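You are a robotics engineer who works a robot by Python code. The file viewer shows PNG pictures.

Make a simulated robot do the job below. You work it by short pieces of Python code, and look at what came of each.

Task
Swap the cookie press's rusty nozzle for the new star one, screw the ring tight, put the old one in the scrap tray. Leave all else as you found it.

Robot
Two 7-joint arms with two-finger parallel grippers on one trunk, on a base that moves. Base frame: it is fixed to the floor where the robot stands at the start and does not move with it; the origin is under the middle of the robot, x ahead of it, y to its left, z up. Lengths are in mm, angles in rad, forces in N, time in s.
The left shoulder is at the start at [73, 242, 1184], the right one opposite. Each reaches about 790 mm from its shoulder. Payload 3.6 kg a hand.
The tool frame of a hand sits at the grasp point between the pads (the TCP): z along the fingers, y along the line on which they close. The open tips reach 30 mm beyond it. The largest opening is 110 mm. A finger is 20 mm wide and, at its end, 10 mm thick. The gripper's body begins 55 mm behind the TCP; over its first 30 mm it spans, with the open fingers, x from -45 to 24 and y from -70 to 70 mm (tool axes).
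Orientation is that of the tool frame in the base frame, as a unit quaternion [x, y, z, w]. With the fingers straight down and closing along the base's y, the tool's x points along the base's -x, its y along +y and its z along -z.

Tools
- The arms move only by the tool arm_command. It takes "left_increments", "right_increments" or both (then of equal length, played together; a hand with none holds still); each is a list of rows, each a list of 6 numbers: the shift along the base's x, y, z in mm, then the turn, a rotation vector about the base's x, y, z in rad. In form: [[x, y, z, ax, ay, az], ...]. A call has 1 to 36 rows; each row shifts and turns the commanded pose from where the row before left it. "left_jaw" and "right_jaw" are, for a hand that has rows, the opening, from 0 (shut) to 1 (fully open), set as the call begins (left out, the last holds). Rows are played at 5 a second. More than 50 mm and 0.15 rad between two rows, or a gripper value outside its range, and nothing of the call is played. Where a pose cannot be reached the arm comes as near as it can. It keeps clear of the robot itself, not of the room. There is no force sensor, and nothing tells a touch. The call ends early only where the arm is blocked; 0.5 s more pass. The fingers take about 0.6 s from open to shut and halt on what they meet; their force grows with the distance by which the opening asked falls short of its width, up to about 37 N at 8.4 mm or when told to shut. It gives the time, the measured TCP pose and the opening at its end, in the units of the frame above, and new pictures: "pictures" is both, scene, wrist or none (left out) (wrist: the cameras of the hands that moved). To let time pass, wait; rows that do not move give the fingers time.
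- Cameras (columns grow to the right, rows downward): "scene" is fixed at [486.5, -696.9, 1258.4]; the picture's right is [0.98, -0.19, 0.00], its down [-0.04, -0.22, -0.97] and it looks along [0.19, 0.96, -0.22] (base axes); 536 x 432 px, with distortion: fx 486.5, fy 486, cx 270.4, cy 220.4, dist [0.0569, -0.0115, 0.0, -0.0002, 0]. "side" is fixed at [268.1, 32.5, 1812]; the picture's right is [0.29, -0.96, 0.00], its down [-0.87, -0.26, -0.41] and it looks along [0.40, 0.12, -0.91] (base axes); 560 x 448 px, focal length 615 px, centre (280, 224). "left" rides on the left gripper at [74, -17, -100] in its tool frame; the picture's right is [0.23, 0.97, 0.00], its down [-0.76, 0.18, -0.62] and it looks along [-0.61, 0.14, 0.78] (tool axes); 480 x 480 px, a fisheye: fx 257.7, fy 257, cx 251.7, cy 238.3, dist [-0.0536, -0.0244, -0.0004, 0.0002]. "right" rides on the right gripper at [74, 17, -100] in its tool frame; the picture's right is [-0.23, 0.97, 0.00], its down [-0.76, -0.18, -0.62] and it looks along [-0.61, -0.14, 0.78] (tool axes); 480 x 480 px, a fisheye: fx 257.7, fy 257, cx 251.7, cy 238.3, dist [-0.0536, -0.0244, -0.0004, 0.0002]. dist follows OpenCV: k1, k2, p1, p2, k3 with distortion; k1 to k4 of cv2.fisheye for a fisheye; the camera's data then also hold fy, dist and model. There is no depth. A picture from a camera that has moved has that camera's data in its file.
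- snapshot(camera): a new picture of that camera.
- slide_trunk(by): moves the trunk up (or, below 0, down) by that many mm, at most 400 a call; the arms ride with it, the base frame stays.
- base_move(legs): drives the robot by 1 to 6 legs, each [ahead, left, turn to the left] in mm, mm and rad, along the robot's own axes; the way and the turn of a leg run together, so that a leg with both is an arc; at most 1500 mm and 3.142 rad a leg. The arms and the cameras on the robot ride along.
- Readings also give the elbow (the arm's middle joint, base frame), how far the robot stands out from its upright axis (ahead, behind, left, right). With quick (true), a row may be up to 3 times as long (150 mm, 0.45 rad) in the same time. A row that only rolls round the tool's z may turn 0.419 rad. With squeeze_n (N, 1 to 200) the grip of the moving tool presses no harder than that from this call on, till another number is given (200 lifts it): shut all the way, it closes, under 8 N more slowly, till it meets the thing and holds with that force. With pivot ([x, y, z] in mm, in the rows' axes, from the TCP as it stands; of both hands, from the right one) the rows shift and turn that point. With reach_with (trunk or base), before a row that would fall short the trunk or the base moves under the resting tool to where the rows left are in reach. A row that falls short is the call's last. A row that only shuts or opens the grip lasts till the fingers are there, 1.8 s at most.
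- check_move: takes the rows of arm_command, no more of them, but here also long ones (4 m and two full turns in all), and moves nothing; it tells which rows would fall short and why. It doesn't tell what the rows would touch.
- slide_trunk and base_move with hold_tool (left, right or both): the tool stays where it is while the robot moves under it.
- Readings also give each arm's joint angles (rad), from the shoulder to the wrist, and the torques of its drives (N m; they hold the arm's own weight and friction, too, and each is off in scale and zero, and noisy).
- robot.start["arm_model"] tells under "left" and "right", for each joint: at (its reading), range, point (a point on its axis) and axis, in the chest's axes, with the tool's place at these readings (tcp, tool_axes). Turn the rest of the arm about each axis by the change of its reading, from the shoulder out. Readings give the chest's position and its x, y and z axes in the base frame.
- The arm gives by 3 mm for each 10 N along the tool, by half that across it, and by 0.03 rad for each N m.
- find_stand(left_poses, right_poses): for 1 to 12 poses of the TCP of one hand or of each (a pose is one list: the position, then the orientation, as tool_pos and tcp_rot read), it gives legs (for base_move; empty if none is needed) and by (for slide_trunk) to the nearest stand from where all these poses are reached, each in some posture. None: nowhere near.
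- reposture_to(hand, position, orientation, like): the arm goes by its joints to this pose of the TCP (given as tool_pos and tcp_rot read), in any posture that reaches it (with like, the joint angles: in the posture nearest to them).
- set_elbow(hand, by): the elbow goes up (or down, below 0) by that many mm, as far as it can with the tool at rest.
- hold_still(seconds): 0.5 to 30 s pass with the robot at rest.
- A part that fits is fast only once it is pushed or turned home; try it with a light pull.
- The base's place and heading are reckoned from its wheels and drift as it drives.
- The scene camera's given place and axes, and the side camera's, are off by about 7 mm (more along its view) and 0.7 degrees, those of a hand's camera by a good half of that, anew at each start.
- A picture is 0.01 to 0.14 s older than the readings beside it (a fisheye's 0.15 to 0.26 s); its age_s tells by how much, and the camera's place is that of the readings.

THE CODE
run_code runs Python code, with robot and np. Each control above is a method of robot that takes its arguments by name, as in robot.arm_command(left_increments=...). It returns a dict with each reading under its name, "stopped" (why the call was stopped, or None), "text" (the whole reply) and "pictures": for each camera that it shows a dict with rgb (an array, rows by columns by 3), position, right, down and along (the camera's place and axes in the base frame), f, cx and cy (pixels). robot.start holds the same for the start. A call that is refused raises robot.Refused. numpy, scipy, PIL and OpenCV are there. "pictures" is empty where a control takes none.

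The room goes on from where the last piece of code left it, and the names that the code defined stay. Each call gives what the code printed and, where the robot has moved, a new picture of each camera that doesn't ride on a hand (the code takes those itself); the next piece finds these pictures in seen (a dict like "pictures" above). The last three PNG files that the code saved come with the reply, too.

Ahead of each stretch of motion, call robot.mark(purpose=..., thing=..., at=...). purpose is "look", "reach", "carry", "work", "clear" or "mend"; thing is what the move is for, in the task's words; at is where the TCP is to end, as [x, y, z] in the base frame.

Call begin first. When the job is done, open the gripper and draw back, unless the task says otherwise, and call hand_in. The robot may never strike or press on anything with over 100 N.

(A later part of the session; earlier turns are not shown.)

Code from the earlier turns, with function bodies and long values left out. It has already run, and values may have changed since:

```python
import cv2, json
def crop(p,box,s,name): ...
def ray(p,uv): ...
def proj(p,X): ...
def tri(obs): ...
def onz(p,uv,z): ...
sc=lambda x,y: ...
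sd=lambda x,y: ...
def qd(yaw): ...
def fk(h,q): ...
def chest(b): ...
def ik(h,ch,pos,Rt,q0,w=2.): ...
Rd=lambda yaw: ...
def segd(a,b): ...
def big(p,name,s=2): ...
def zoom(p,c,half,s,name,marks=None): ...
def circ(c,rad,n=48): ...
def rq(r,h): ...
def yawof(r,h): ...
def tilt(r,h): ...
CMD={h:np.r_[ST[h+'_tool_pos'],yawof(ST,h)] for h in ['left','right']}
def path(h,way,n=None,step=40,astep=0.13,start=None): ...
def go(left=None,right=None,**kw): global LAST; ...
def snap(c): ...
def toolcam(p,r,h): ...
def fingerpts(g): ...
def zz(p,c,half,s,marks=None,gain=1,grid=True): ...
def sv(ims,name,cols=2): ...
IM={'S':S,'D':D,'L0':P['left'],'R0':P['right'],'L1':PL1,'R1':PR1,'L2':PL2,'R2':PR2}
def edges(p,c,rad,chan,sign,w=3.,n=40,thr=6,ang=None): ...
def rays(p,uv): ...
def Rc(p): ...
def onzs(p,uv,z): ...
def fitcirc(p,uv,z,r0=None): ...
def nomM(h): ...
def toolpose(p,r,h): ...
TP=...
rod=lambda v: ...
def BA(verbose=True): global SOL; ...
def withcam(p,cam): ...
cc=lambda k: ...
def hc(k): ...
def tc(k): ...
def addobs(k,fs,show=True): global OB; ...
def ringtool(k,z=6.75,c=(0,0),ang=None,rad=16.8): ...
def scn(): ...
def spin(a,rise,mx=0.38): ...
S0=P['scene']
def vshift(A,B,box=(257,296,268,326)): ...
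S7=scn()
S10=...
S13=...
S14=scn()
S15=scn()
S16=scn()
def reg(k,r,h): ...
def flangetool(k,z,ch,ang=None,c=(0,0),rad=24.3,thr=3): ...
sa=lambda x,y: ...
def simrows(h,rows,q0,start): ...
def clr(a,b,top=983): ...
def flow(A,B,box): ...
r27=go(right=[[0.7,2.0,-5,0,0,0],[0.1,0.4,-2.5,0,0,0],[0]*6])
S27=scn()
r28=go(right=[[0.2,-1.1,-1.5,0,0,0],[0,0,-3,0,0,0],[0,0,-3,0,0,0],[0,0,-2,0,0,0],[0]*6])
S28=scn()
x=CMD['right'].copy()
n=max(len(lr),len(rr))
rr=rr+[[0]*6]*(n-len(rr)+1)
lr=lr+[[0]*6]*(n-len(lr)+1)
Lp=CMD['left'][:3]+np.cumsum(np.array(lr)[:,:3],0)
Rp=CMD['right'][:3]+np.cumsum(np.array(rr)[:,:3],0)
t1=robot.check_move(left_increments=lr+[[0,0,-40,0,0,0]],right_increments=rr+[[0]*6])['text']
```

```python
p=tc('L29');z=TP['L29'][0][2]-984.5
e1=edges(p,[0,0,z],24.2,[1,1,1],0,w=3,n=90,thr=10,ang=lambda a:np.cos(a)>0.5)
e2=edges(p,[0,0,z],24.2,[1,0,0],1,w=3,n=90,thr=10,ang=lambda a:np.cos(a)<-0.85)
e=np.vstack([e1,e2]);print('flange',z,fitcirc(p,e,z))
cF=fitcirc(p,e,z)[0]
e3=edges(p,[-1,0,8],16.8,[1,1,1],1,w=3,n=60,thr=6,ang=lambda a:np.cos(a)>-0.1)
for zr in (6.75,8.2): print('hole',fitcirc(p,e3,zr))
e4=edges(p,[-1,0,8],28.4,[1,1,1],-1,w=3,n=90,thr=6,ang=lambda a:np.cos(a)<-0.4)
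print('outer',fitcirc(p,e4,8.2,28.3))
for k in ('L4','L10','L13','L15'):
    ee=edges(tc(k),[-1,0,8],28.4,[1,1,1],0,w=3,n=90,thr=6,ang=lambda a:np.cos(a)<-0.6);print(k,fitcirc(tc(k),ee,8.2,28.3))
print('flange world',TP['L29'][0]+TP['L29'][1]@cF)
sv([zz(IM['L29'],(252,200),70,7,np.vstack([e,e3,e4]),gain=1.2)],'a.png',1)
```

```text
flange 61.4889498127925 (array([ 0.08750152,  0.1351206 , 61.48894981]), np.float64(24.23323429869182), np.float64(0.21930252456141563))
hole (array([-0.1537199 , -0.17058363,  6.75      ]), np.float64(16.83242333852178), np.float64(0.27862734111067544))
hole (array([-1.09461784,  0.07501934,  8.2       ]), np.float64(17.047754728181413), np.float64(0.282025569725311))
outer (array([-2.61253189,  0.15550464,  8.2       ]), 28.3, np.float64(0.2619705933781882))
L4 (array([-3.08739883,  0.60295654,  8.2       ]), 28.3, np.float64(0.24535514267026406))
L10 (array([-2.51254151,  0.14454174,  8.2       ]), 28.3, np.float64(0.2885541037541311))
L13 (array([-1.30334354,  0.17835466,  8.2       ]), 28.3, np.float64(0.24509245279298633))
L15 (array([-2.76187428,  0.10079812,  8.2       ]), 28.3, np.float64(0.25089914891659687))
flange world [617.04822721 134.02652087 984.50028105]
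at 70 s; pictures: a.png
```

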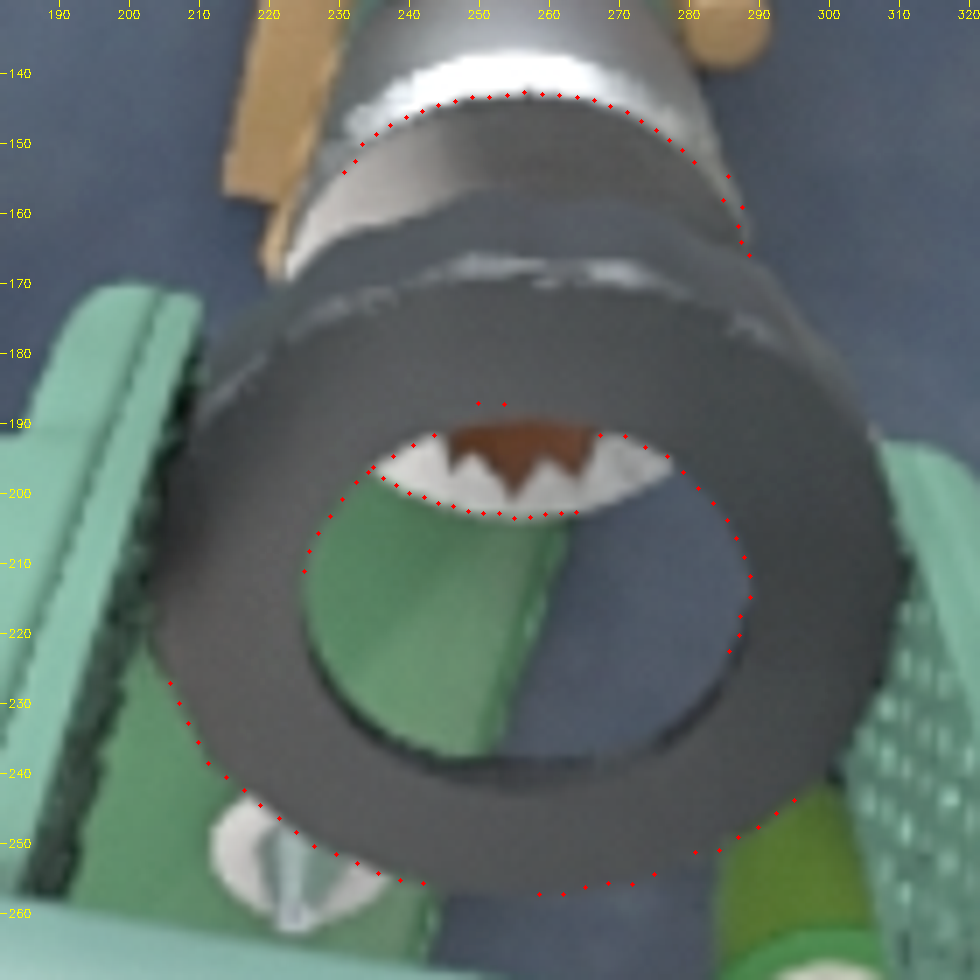

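```python
robot.mark(purpose="carry",thing="cookie press ring",at=[617,134,1003])
r30=go([[-0.2,0.3,-12,0,0,0],[0,0,-14,0,0,0],[0,0,-8,0,0,0],[0,0,-5,0,0,0],[0,0,-3.5,0,0,0],[0,0,-2.5,0,0,0],[0]*6])
reg('L30',r30,'left');print(TP['L30'][0]);S30=scn();print('lift',vshift(S0,S30))
sv([zz(IM['L13'],(252,200),75,4,gain=1.2),zz(IM['L30'],(252,200),75,4,gain=1.2)],'a.png')
sv([zz(S14,(260,265),25,8),zz(S15,(260,265),25,8),zz(S30,(260,265),25,8)],'b.png',3)
```

```text
left cmd [ 619.8  133.8 1000.     5.1] got [615.9, 134.1, 1004.7] yaw -1.187 tilt [-0.0056 -0.0011] gap 56.7
   q [1.679, -0.183, -1.497, 1.511, -2.288, 2.025, 2.639] tau [11.58, -0.95, 6.66, 0.44, -0.37, -0.21, 0.03] elbow [528.8, 407.5, 1169.0]
t 71.4 stopped None chest [276.6, 155.0, 1185.9]
[ 616.29978474  133.24596328 1004.4604191 ]
lift 0.09
at 71 s; pictures: scene, side, a.png, b.png
```

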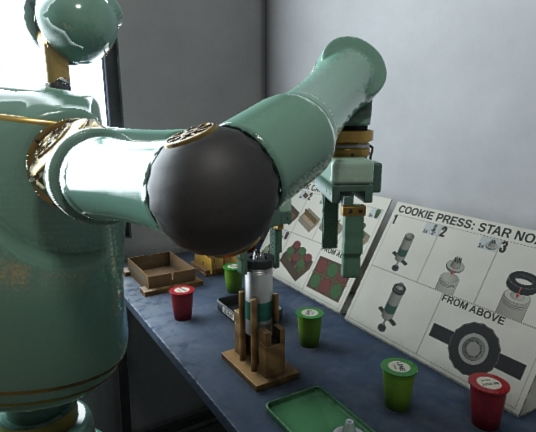

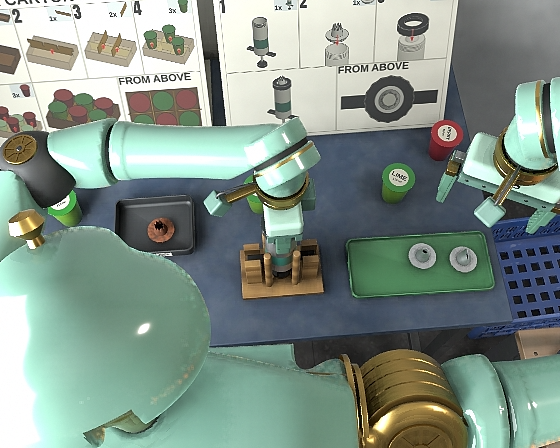

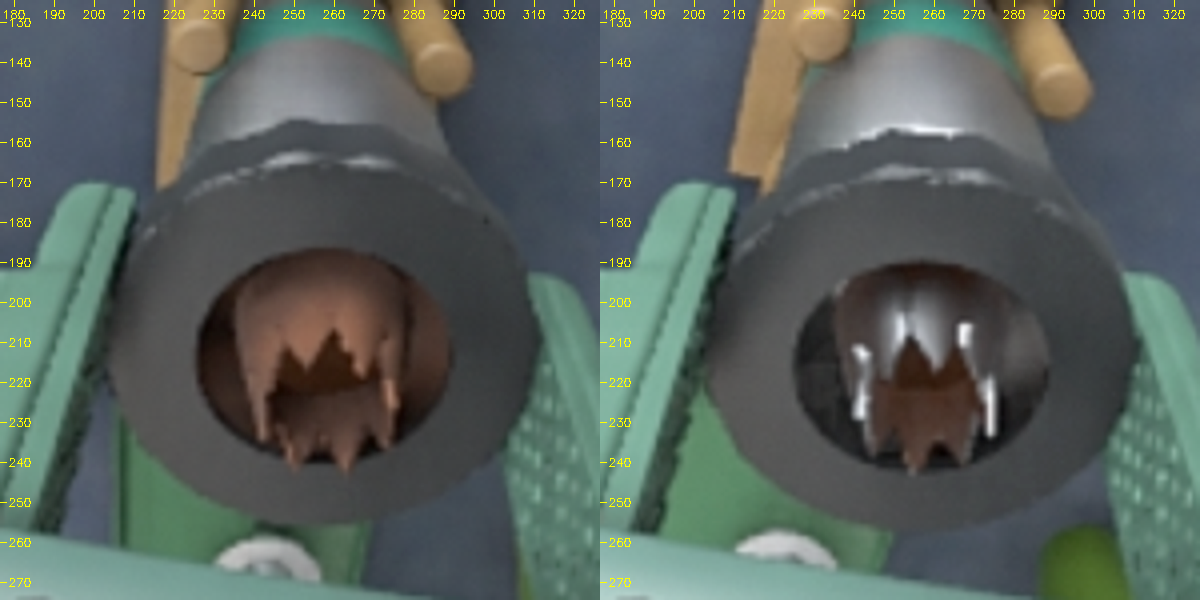

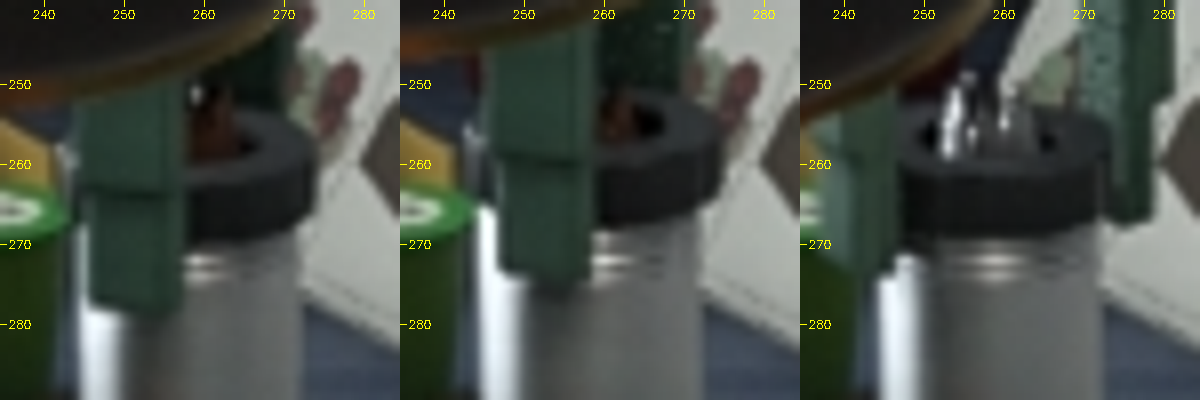

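```python
for a in (-5.6,-5.8,-6.0): print(a,robot.check_move(left_increments=spin(a,-2))['text'])
rows=spin(-5.65,-1.8)
if 'short' not in robot.check_move(left_increments=rows)['text']:
    robot.mark(purpose="work",thing="cookie press ring",at=[617,134,1001.5])
    r31=go(rows+[[0]*6])
    reg('L31',r31,'left');print(TP['L31'][0]);S31=scn();print('lift',vshift(S0,S31))
    sv([zz(IM['L14'],(252,200),75,4,gain=1.2),zz(IM['L31'],(252,200),75,4,gain=1.2)],'a.png')
    sv([zz(S14,(260,265),25,8),zz(S30,(260,265),25,8),zz(S31,(260,265),25,8)],'b.png',3)
```

```text
-5.6 every row is in reach
-5.8 every row is in reach
-6.0 left hand would fall short: row 17 (row 17: joint 7 at its end (1 is at the shoulder); short by 0.0 mm and 0.157 rad; another posture of the arm reaches the last pose; with reach_with the robot looks for a place from which the rows are in reach)
left cmd [619.8  133.8  998.2   -0.55] got [616.4, 134.2, 1001.0] yaw -0.557 tilt [-0.0044 -0.0008] gap 56.7
   q [2.023, -0.213, -1.827, 1.515, -1.684, 1.52, -2.836] tau [11.7, 3.19, 6.21, -1.2, -0.56, -0.36, -0.15] elbow [515.5, 394.1, 1263.0]
t 75.0 stopped None chest [276.9, 154.8, 1185.4]
[ 616.88584653  133.7799008  1000.64441687]
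lift -0.0
at 75 s; pictures: scene, side, a.png, b.png
```

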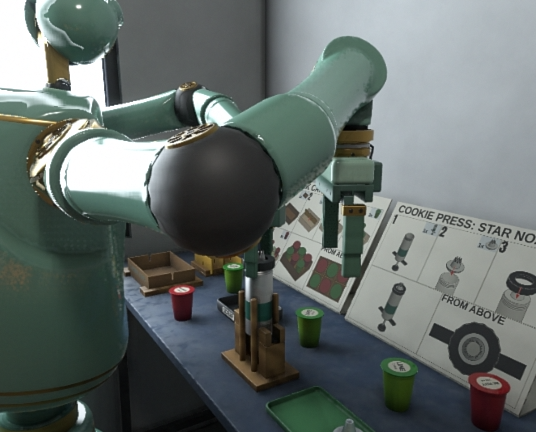

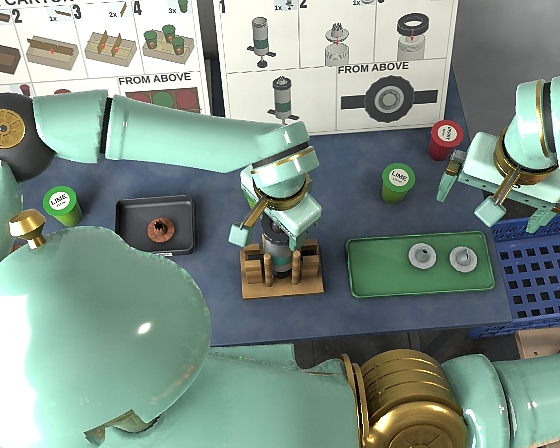

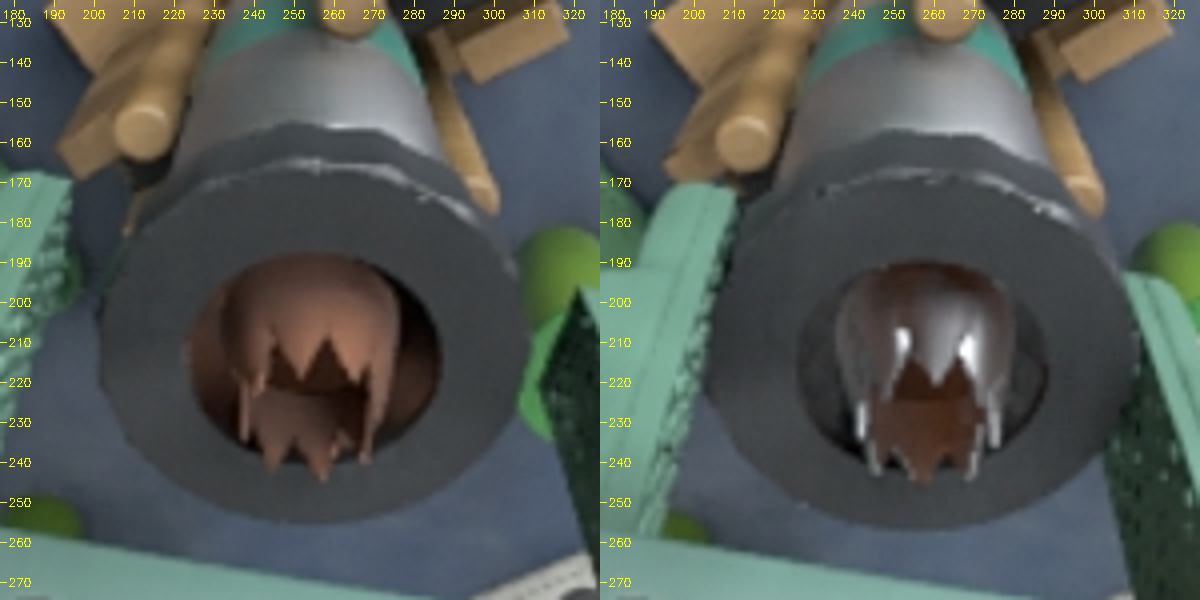

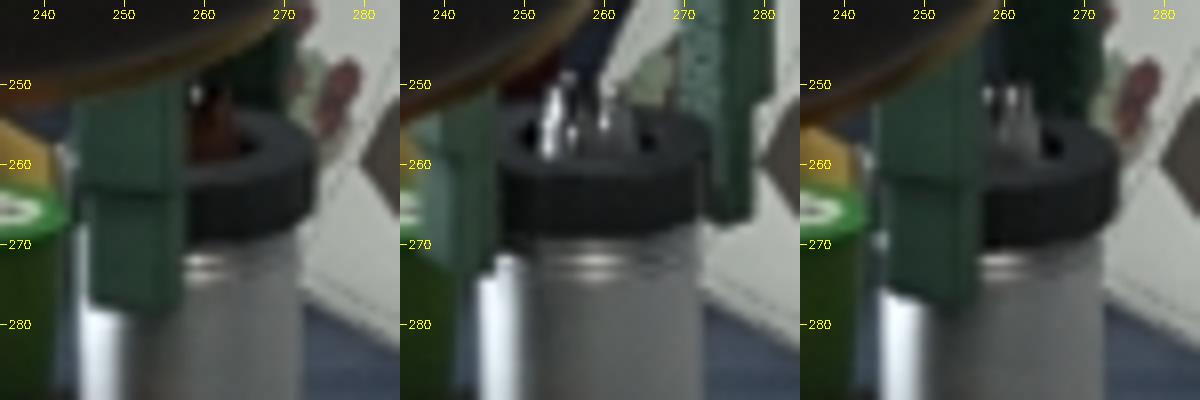

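```python
def ringh(p,cols=(259,266)):
    g=p['rgb'].astype(float).sum(2)[:,cols[0]:cols[1]].mean(1);ys=np.arange(263,279,.05);v=np.interp(ys,np.arange(len(g)),g)
    k=v.argmin();thr=v[k]+0.5*(g[282:290].mean()-v[k]);j=k+np.argmax(v[k:]>thr);return ys[j]
H0=ringh(S0)
print([round((H0-ringh(s))*1.83,1) for s in (S7,S10,S13,S14,S15,S30,S31)])
robot.mark(purpose="work",thing="cookie press ring",at=[617,134,997])
r32=go([[0]*6]+spin(5.498,0,mx=0.41),left_jaw=0.7)
go([[0]*6]*3,left_jaw=0)
reg('L32',LAST,'left');S32=scn();print(round((H0-ringh(S32))*1.83,1))
pp=tc('L32');ee=edges(pp,[-1,0,8],28.4,[1,1,1],0,w=3,n=90,thr=6,ang=lambda a:np.cos(a)<-0.6);print(fitcirc(pp,ee,8.2,28.3))
r33=go(spin(-5.498,-2.9)+[[0]*6])
reg('L33',r33,'left');S33=scn();print('lift',vshift(S0,S33),'ring up',round((H0-ringh(S33))*1.83,1))
sv([zz(IM['L32'],(252,200),75,4,gain=1.2),zz(IM['L33'],(252,200),75,4,gain=1.2)],'a.png')
sv([zz(S0,(260,265),25,8),zz(S32,(260,265),25,8),zz(S33,(260,265),25,8)],'b.png',3)
```

```text
[np.float64(5.9), np.float64(10.5), np.float64(13.0), np.float64(7.3), np.float64(11.5), np.float64(9.1), np.float64(6.8)]
left cmd [619.8  133.8  998.2    4.95] got [619.1, 135.2, 998.5] yaw -1.333 tilt [-0.0069 -0.0022] gap 77.1
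   q [1.693, -0.18, -1.531, 1.51, -2.239, 1.972, 2.513] tau [12.61, -0.47, 8.37, 0.46, -0.02, 0.14, -0.21] elbow [527.6, 408.0, 1177.9]
t 78.9 stopped None chest [276.3, 154.3, 1185.7]
left cmd [619.8  133.8  998.2    4.95] got [618.8, 135.2, 998.2] yaw -1.333 tilt [-0.0037 -0.0047] gap 56.8
   q [1.691, -0.178, -1.531, 1.515, -2.243, 1.969, 2.52] tau [12.52, 0.81, 8.59, -0.12, 0.0, 0.15, -0.1] elbow [528.2, 410.9, 1175.4]
t 80.0 stopped None chest [276.3, 154.2, 1185.7]
7.0
(array([-49.646848  , -21.18068321,   8.2       ]), 28.3, np.float64(4.667224118293234e-08))
left cmd [619.8  133.8  995.3   -0.55] got [616.7, 134.5, 995.6] yaw -0.551 tilt [-0.0063 -0.0003] gap 56.8
   q [2.019, -0.218, -1.84, 1.51, -1.677, 1.51, -2.833] tau [13.07, 5.36, 8.13, -1.96, -0.49, -0.38, -0.1] elbow [518.4, 395.2, 1261.5]
t 83.6 stopped None chest [275.6, 155.1, 1185.0]
lift -0.0 ring up 4.5
at 84 s; pictures: scene, side, a.png, b.png
```

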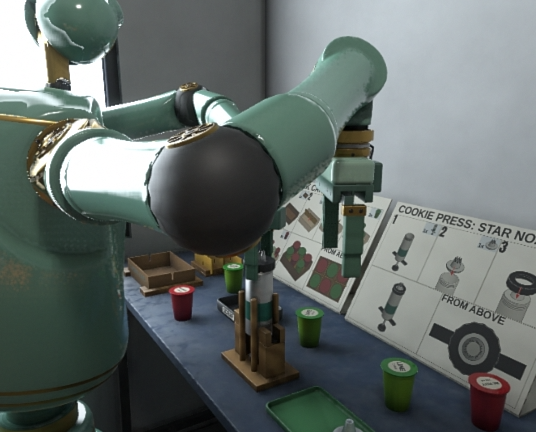

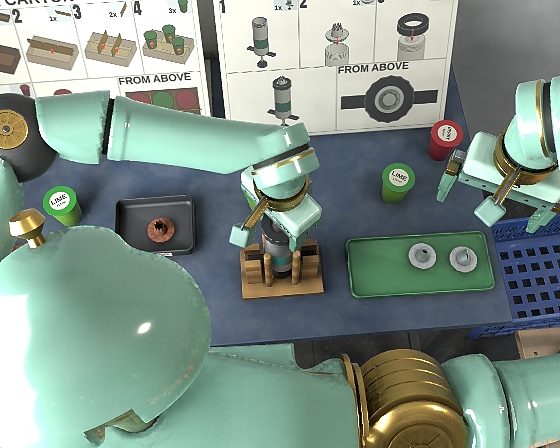

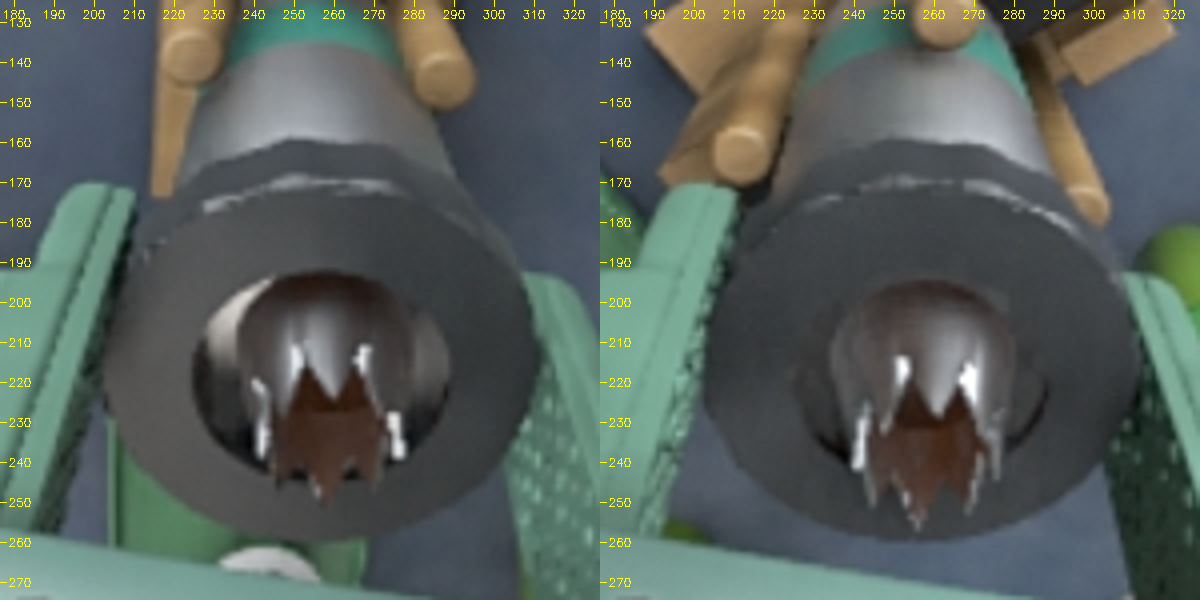

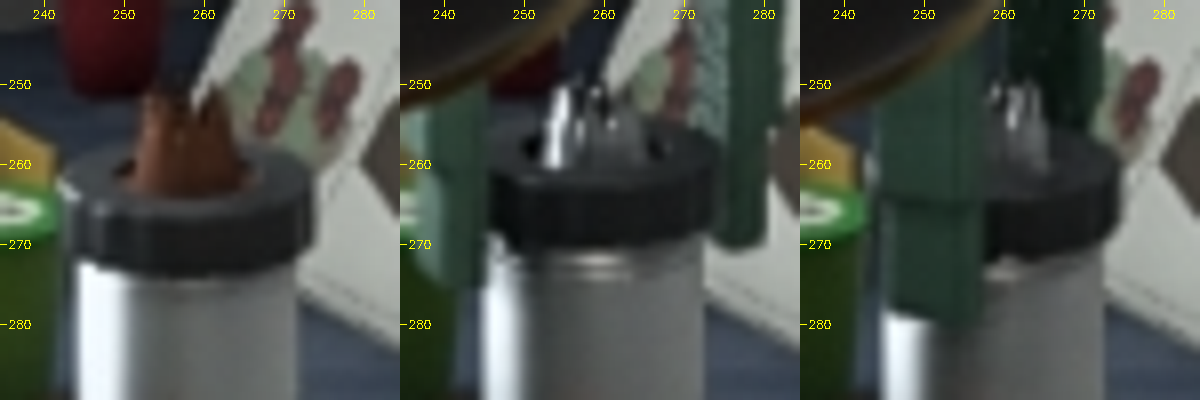

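```python
robot.mark(purpose="work",thing="cookie press ring",at=[617,134,994])
r34=go([[0,0,1.0,0,0,0]]+spin(5.498,0,mx=0.41),left_jaw=0.7)
go([[-1,-0.8,0,0,0,0]]+[[0]*6]*2,left_jaw=0)
reg('L34',LAST,'left');S34=scn();print(round((H0-ringh(S34))*1.83,1))
r35=go(spin(-5.498,-3.3)+[[0]*6])
reg('L35',r35,'left');S35=scn();print('lift',vshift(S0,S35),'ring up',round((H0-ringh(S35))*1.83,1))
sv([zz(IM['L34'],(252,200),75,4,gain=1.2),zz(IM['L35'],(252,200),75,4,gain=1.2)],'a.png')
sv([zz(S0,(260,265),25,8),zz(S34,(260,265),25,8),zz(S35,(260,265),25,8)],'b.png',3)
```

```text
left cmd [619.8  133.8  996.3    4.95] got [615.2, 133.2, 997.4] yaw -1.33 tilt [0. 0.] gap 76.7
   q [1.693, -0.178, -1.541, 1.518, -2.238, 1.958, 2.532] tau [11.91, -0.1, 8.46, 0.14, -0.13, 0.11, -0.1] elbow [529.6, 406.5, 1177.8]
t 87.1 stopped None chest [276.4, 155.0, 1187.2]
left cmd [618.8  133.   996.3    4.95] got [614.7, 132.9, 997.8] yaw -1.334 tilt [ 0.0016 -0.0012] gap 56.9
   q [1.695, -0.18, -1.541, 1.517, -2.236, 1.958, 2.531] tau [12.09, -1.05, 7.83, 0.0, -0.18, 0.01, -0.08] elbow [528.7, 409.9, 1175.8]
t 88.0 stopped None chest [276.2, 155.2, 1187.2]
3.7
left cmd [618.8  133.   993.    -0.55] got [615.0, 133.6, 993.5] yaw -0.553 tilt [-0.0063 -0.0003] gap 56.9
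   q [2.023, -0.218, -1.843, 1.518, -1.676, 1.499, -2.822] tau [11.87, 3.09, 7.16, -1.2, -0.21, 0.1, 0.02] elbow [519.7, 394.9, 1263.9]
t 91.6 stopped None chest [276.3, 155.0, 1185.1]
lift -0.0 ring up 1.6
at 92 s; pictures: scene, side, a.png, b.png
```

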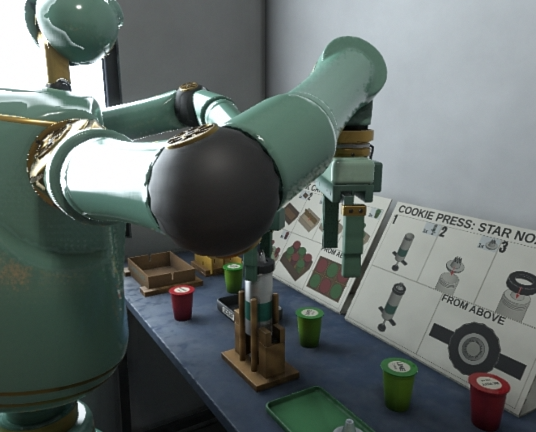

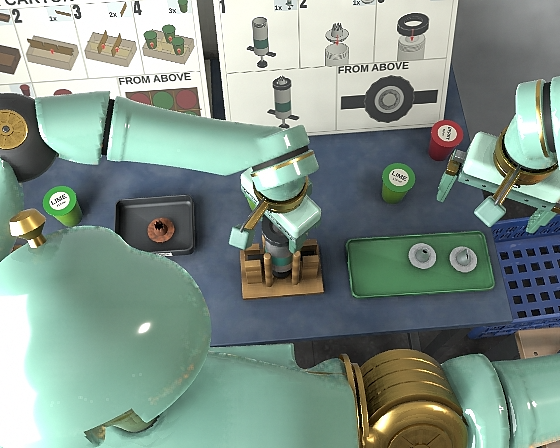

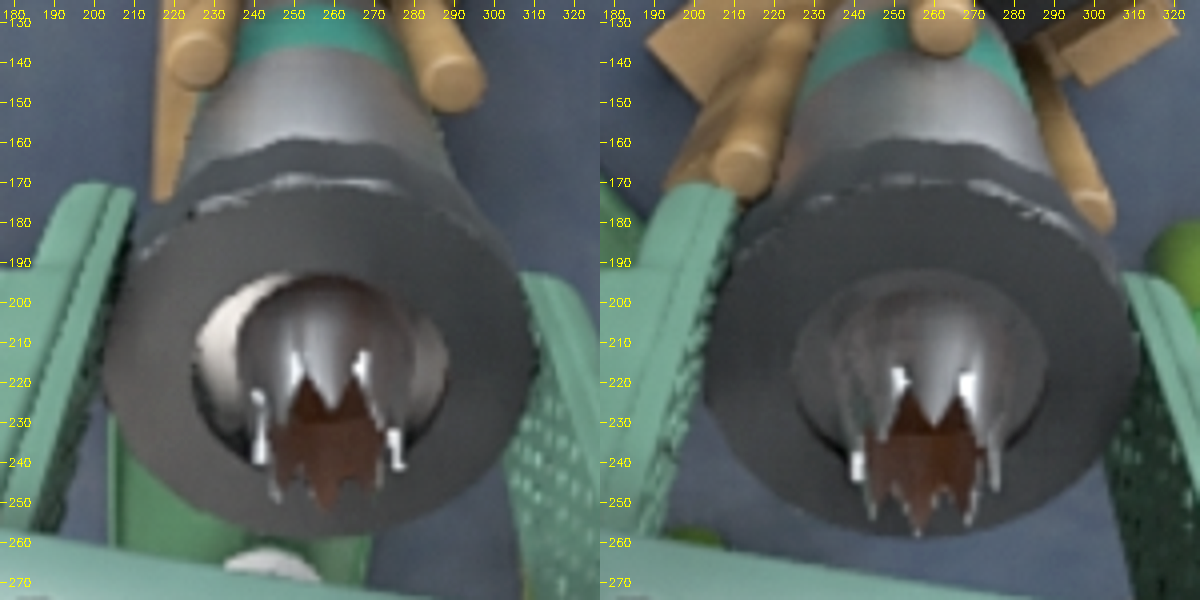

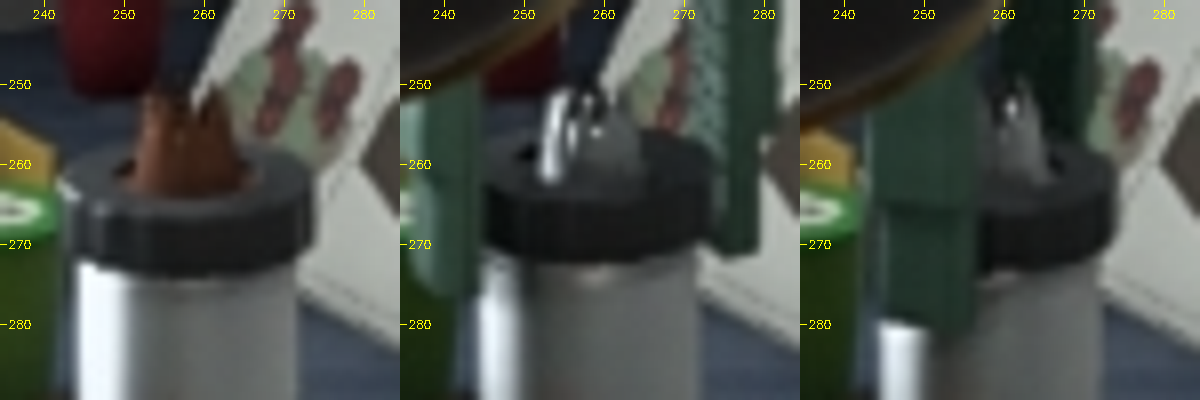

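```python
robot.mark(purpose="work",thing="cookie press ring",at=[617,134,993])
r36=go([[1.0,0.5,1.0,0,0,0]]+spin(4.32,0,mx=0.41),left_jaw=0.7)
go([[0]*6]*3,left_jaw=0)
reg('L36',LAST,'left')
r37=go(spin(-1.85,-1.6)+[[0]*6])
reg('L37',r37,'left');S37=scn();print('lift',vshift(S0,S37),'ring up',round((H0-ringh(S37))*1.83,1))
sv([zz(IM['L36'],(252,180),100,3,gain=1.2),zz(IM['L37'],(252,180),100,3,gain=1.2)],'a.png')
sv([zz(S0,(260,265),25,8),zz(S35,(260,265),25,8),zz(S37,(260,265),25,8)],'b.png',3)
```

```text
left cmd [619.8  133.5  994.     3.77] got [616.8, 134.4, 994.3] yaw -2.509 tilt [-0.0025  0.0013] gap 77.0
   q [1.815, -0.183, -1.658, 1.517, -2.023, 1.777, 1.436] tau [12.66, 1.99, 8.31, -0.19, -0.02, -0.01, -0.1] elbow [527.7, 409.7, 1210.4]
t 94.7 stopped None chest [276.6, 156.5, 1187.5]
left cmd [619.8  133.5  994.     3.77] got [616.8, 134.4, 994.7] yaw -2.509 tilt [-0.0006  0.0019] gap 57.0
   q [1.796, -0.182, -1.646, 1.515, -2.051, 1.796, 1.428] tau [11.46, 0.83, 7.99, 0.34, 0.14, 0.29, -0.09] elbow [526.3, 406.3, 1209.2]
t 95.7 stopped None chest [275.5, 155.2, 1189.7]
left cmd [619.8  133.5  992.4    1.92] got [617.1, 132.4, 994.3] yaw 1.916 tilt [-0.0039 -0.0021] gap 57.0
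   q [1.925, -0.202, -1.77, 1.506, -1.822, 1.607, -0.377] tau [11.48, 3.13, 6.09, -1.09, -0.43, 0.19, -0.16] elbow [520.3, 399.4, 1241.1]
t 97.2 stopped None chest [275.3, 155.0, 1189.6]
lift 0.09 ring up 0.1
at 97 s; pictures: scene, side, a.png, b.png
```

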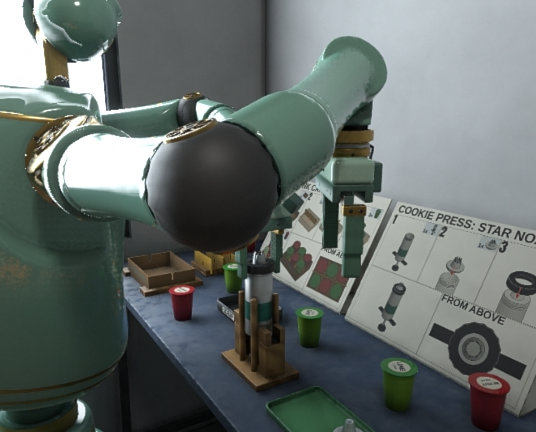

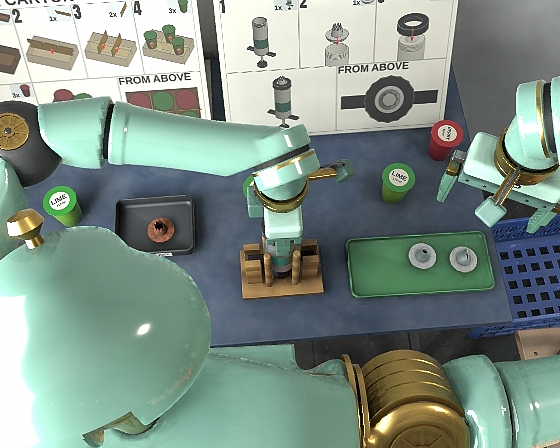

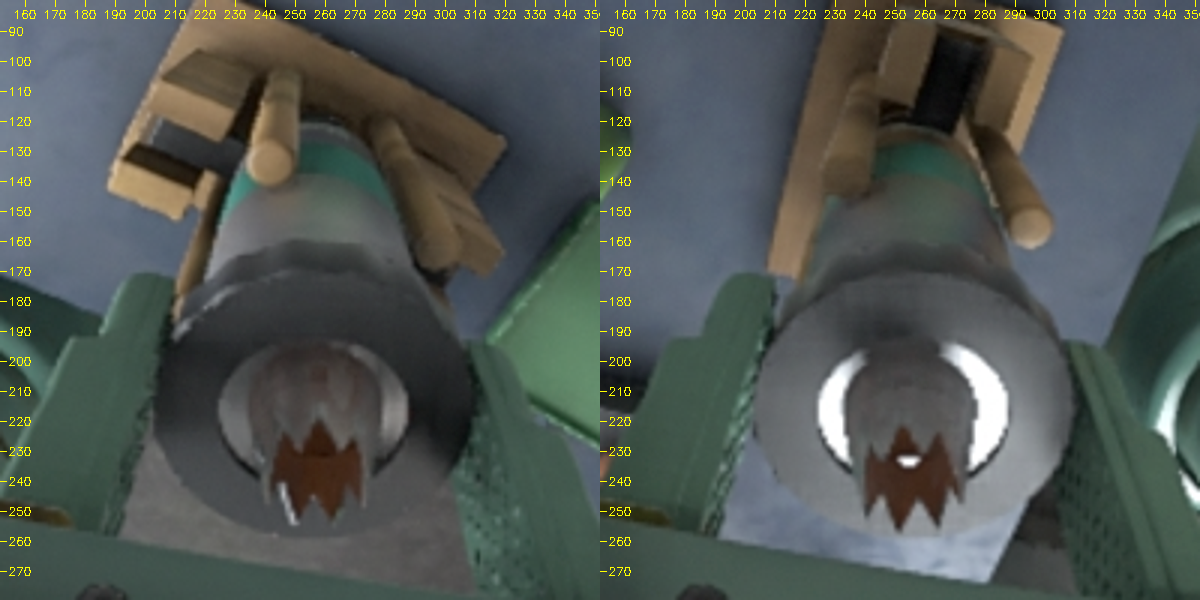

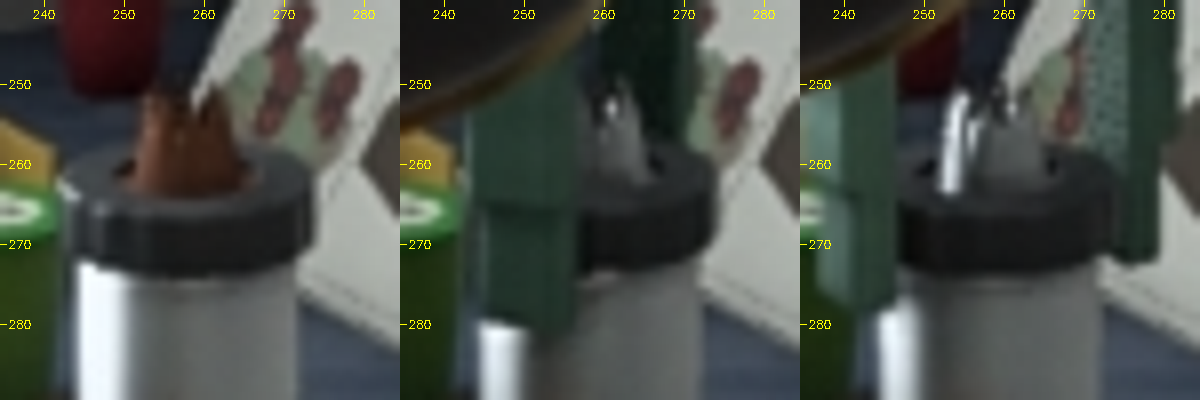

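```python
robot.mark(purpose="work",thing="cookie press ring",at=[617,134,993])
def standshift(A,B): return flow(A,B,(215,345,305,395))
for i in range(6):
    r=go([[0,0,-.05,0,0,-.13],[0,0,-.05,0,0,-.12]])
    lag=(yawof(r,'left')-CMD['left'][3]+np.pi)%(2*np.pi)-np.pi;tq=r['left_joint torques'][6]
    S38=scn();ss=standshift(S0,S38);print('  lag',round(lag,3),'tq',tq,'stand',ss)
    if abs(tq)>0.35 or lag>0.015 or r['stopped'] or np.abs(ss).max()>.4 or r['left_finger_gap']>57.5: break
reg('L38',LAST,'left');print('ring up',round((H0-ringh(S38))*1.83,1))
sv([zz(IM['L37'],(252,180),100,3,gain=1.2),zz(IM['L38'],(252,180),100,3,gain=1.2)],'a.png')
```

```text
left cmd [619.8  133.5  992.3    1.67] got [617.0, 132.4, 994.2] yaw 1.666 tilt [-0.0042 -0.0016] gap 57.0
   q [1.929, -0.201, -1.768, 1.51, -1.819, 1.609, -0.627] tau [11.38, 3.5, 5.91, -1.17, -0.6, 0.0, -0.15] elbow [522.7, 399.9, 1243.2]
t 98.0 stopped None chest [275.6, 154.4, 1187.0]
  lag -0.004 tq -0.15 stand [-0.   -0.12]
left cmd [619.8  133.5  992.2    1.42] got [615.3, 133.6, 994.0] yaw 1.426 tilt [-0.003  -0.0026] gap 57.0
   q [1.941, -0.202, -1.78, 1.511, -1.798, 1.59, -0.857] tau [11.41, 4.24, 5.82, -0.81, -0.77, -0.23, -0.56] elbow [521.8, 398.9, 1245.7]
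t 98.8 stopped None chest [275.6, 154.5, 1187.0]
  lag 0.006 tq -0.56 stand [-0.02 -0.11]
ring up 0.1
at 99 s; pictures: scene, side, a.png
```

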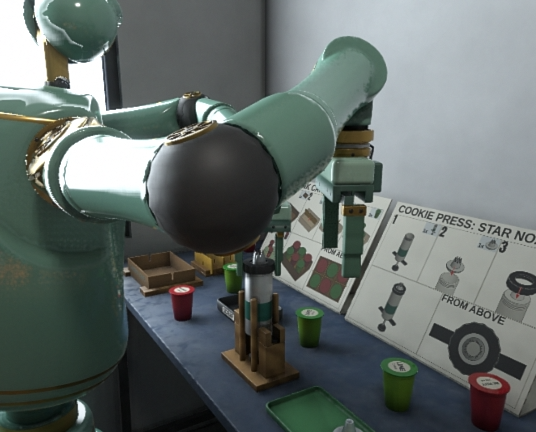

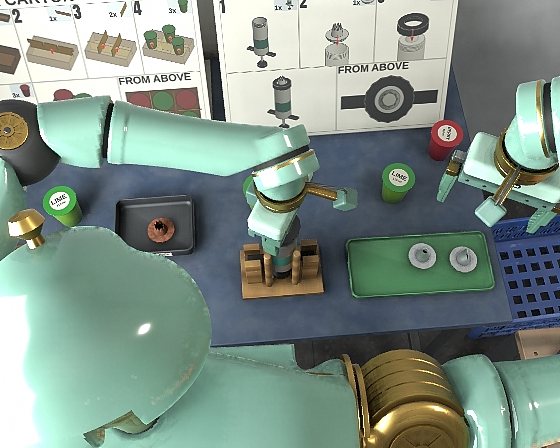

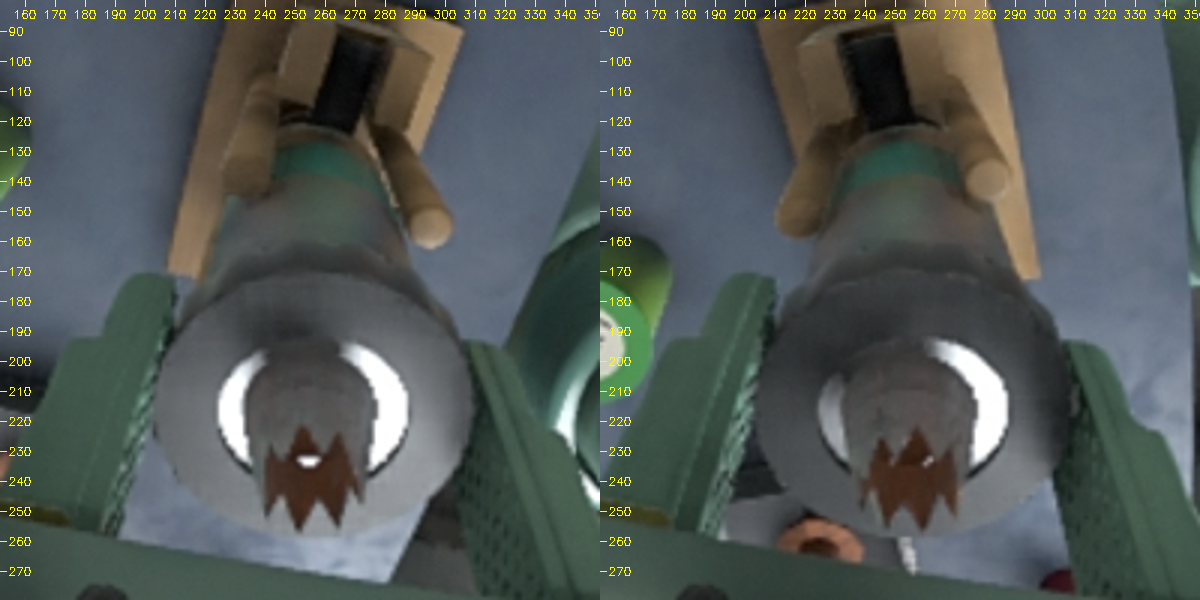

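```python
for i in range(4):
    r=go([[0,0,0,0,0,-.08]])
    lag=(yawof(r,'left')-CMD['left'][3]+np.pi)%(2*np.pi)-np.pi;tq=r['left_joint torques'][6]
    S39=scn();ss=standshift(S0,S39);print('  lag',round(lag,3),'tq',tq,'stand',ss)
    if abs(tq)>1.3 or r['stopped'] or np.abs(ss).max()>.4 or r['left_finger_gap']>57.5: break
reg('L39',LAST,'left');print('ring up',round((H0-ringh(S39))*1.83,1))
sv([zz(IM['L38'],(252,180),100,3,gain=1.4),zz(IM['L39'],(252,180),100,3,gain=1.4)],'a.png')
```

```text
left cmd [619.8  133.5  992.2    1.34] got [615.0, 133.6, 994.0] yaw 1.363 tilt [-0.0016 -0.0013] gap 57.0
   q [1.944, -0.202, -1.782, 1.515, -1.792, 1.585, -0.922] tau [12.45, 4.32, 7.0, -0.71, -0.85, -0.27, -1.18] elbow [523.6, 400.8, 1245.9]
t 99.2 stopped None chest [275.7, 154.4, 1187.0]
  lag 0.023 tq -1.18 stand [-0.04 -0.11]
left cmd [619.8  133.5  992.2    1.26] got [617.3, 133.1, 994.2] yaw 1.29 tilt [-0.0036 -0.0052] gap 57.1
   q [1.948, -0.202, -1.787, 1.515, -1.787, 1.58, -0.995] tau [11.61, 0.98, 6.71, -0.63, -0.55, -0.67, -1.4] elbow [520.4, 402.3, 1246.6]
t 99.9 stopped None chest [275.8, 154.9, 1187.0]
  lag 0.03 tq -1.4 stand [-0.02 -0.12]
ring up 0.1
at 100 s; pictures: scene, side, a.png
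```

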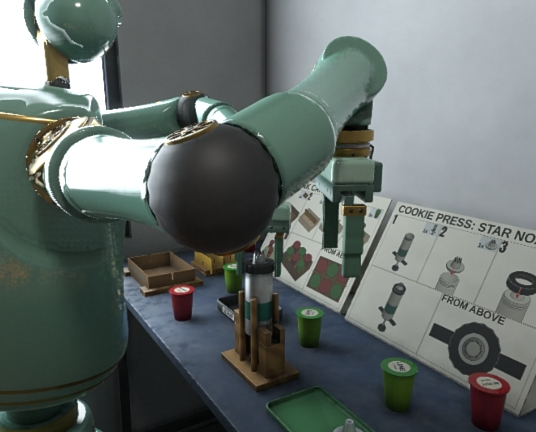

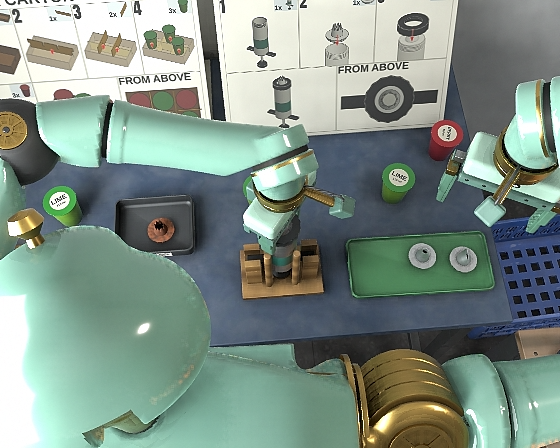

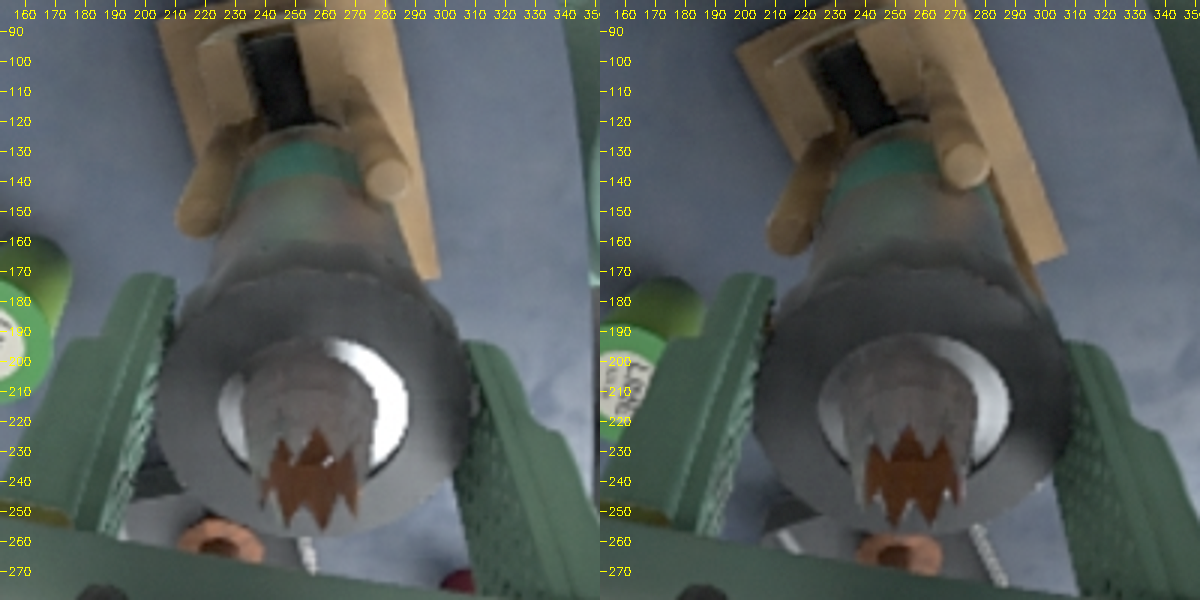

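```python
def unwrap(k,z,c=(-1.5,0)):
    p=tc(k);a=np.radians(np.arange(-60,60,.12));rr_=np.arange(33,24,-.06)
    A,Rr=np.meshgrid(a,rr_);X=np.stack([c[0]+Rr*np.cos(A),c[1]+Rr*np.sin(A),np.full(A.shape,z)],-1).reshape(-1,3)
    uv=proj(p,X).reshape(*A.shape,2).astype(np.float32);im=cv2.remap(p['rgb'],uv[...,0],uv[...,1],cv2.INTER_CUBIC).astype(float)
    im=np.clip((im-im.min())/(np.percentile(im,97)-im.min())*255,0,255).astype(np.uint8)
    for x in range(0,1000,125): cv2.line(im,(x,0),(x,12),(255,255,0),1)
    return im
sv([unwrap(k,20) for k in ('L4','L36','L37','L38','L39')],'a.png',1)
```

```text
at 100 s; pictures: a.png
```

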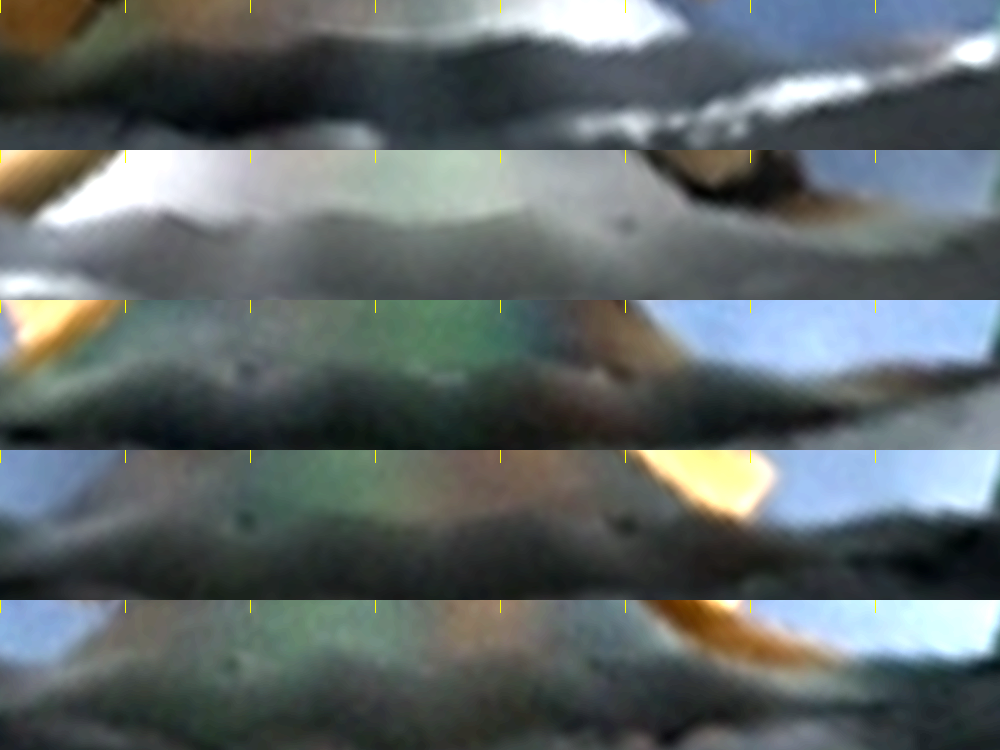

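```python
r=go([[0,0,0,0,0,-.06],[0,0,0,0,0,-.05],[0]*6])
lag=(yawof(r,'left')-CMD['left'][3]+np.pi)%(2*np.pi)-np.pi
S40=scn();print('lag',round(lag,3),'stand',standshift(S0,S40),'lift',vshift(S0,S40),'ring up',round((H0-ringh(S40))*1.83,1))
reg('L40',LAST,'left')
sv([unwrap(k,20) for k in ('L38','L39','L40')],'a.png',1)
sv([zz(IM['L39'],(252,180),100,3,gain=1.4),zz(IM['L40'],(252,180),100,3,gain=1.4)],'b.png')
```

```text
left cmd [619.8  133.5  992.2    1.15] got [616.3, 132.5, 995.2] yaw 1.172 tilt [ 0.0005 -0.0044] gap 57.2
   q [1.953, -0.204, -1.791, 1.513, -1.778, 1.573, -1.108] tau [12.0, 3.32, 7.11, -0.86, -0.71, -0.49, -1.03] elbow [521.1, 400.9, 1247.5]
t 100.5 stopped None chest [275.7, 154.6, 1187.0]
lag 0.022 stand [-0.   -0.12] lift 0.28 ring up 0.1
at 101 s; pictures: scene, side, a.png, b.png
```

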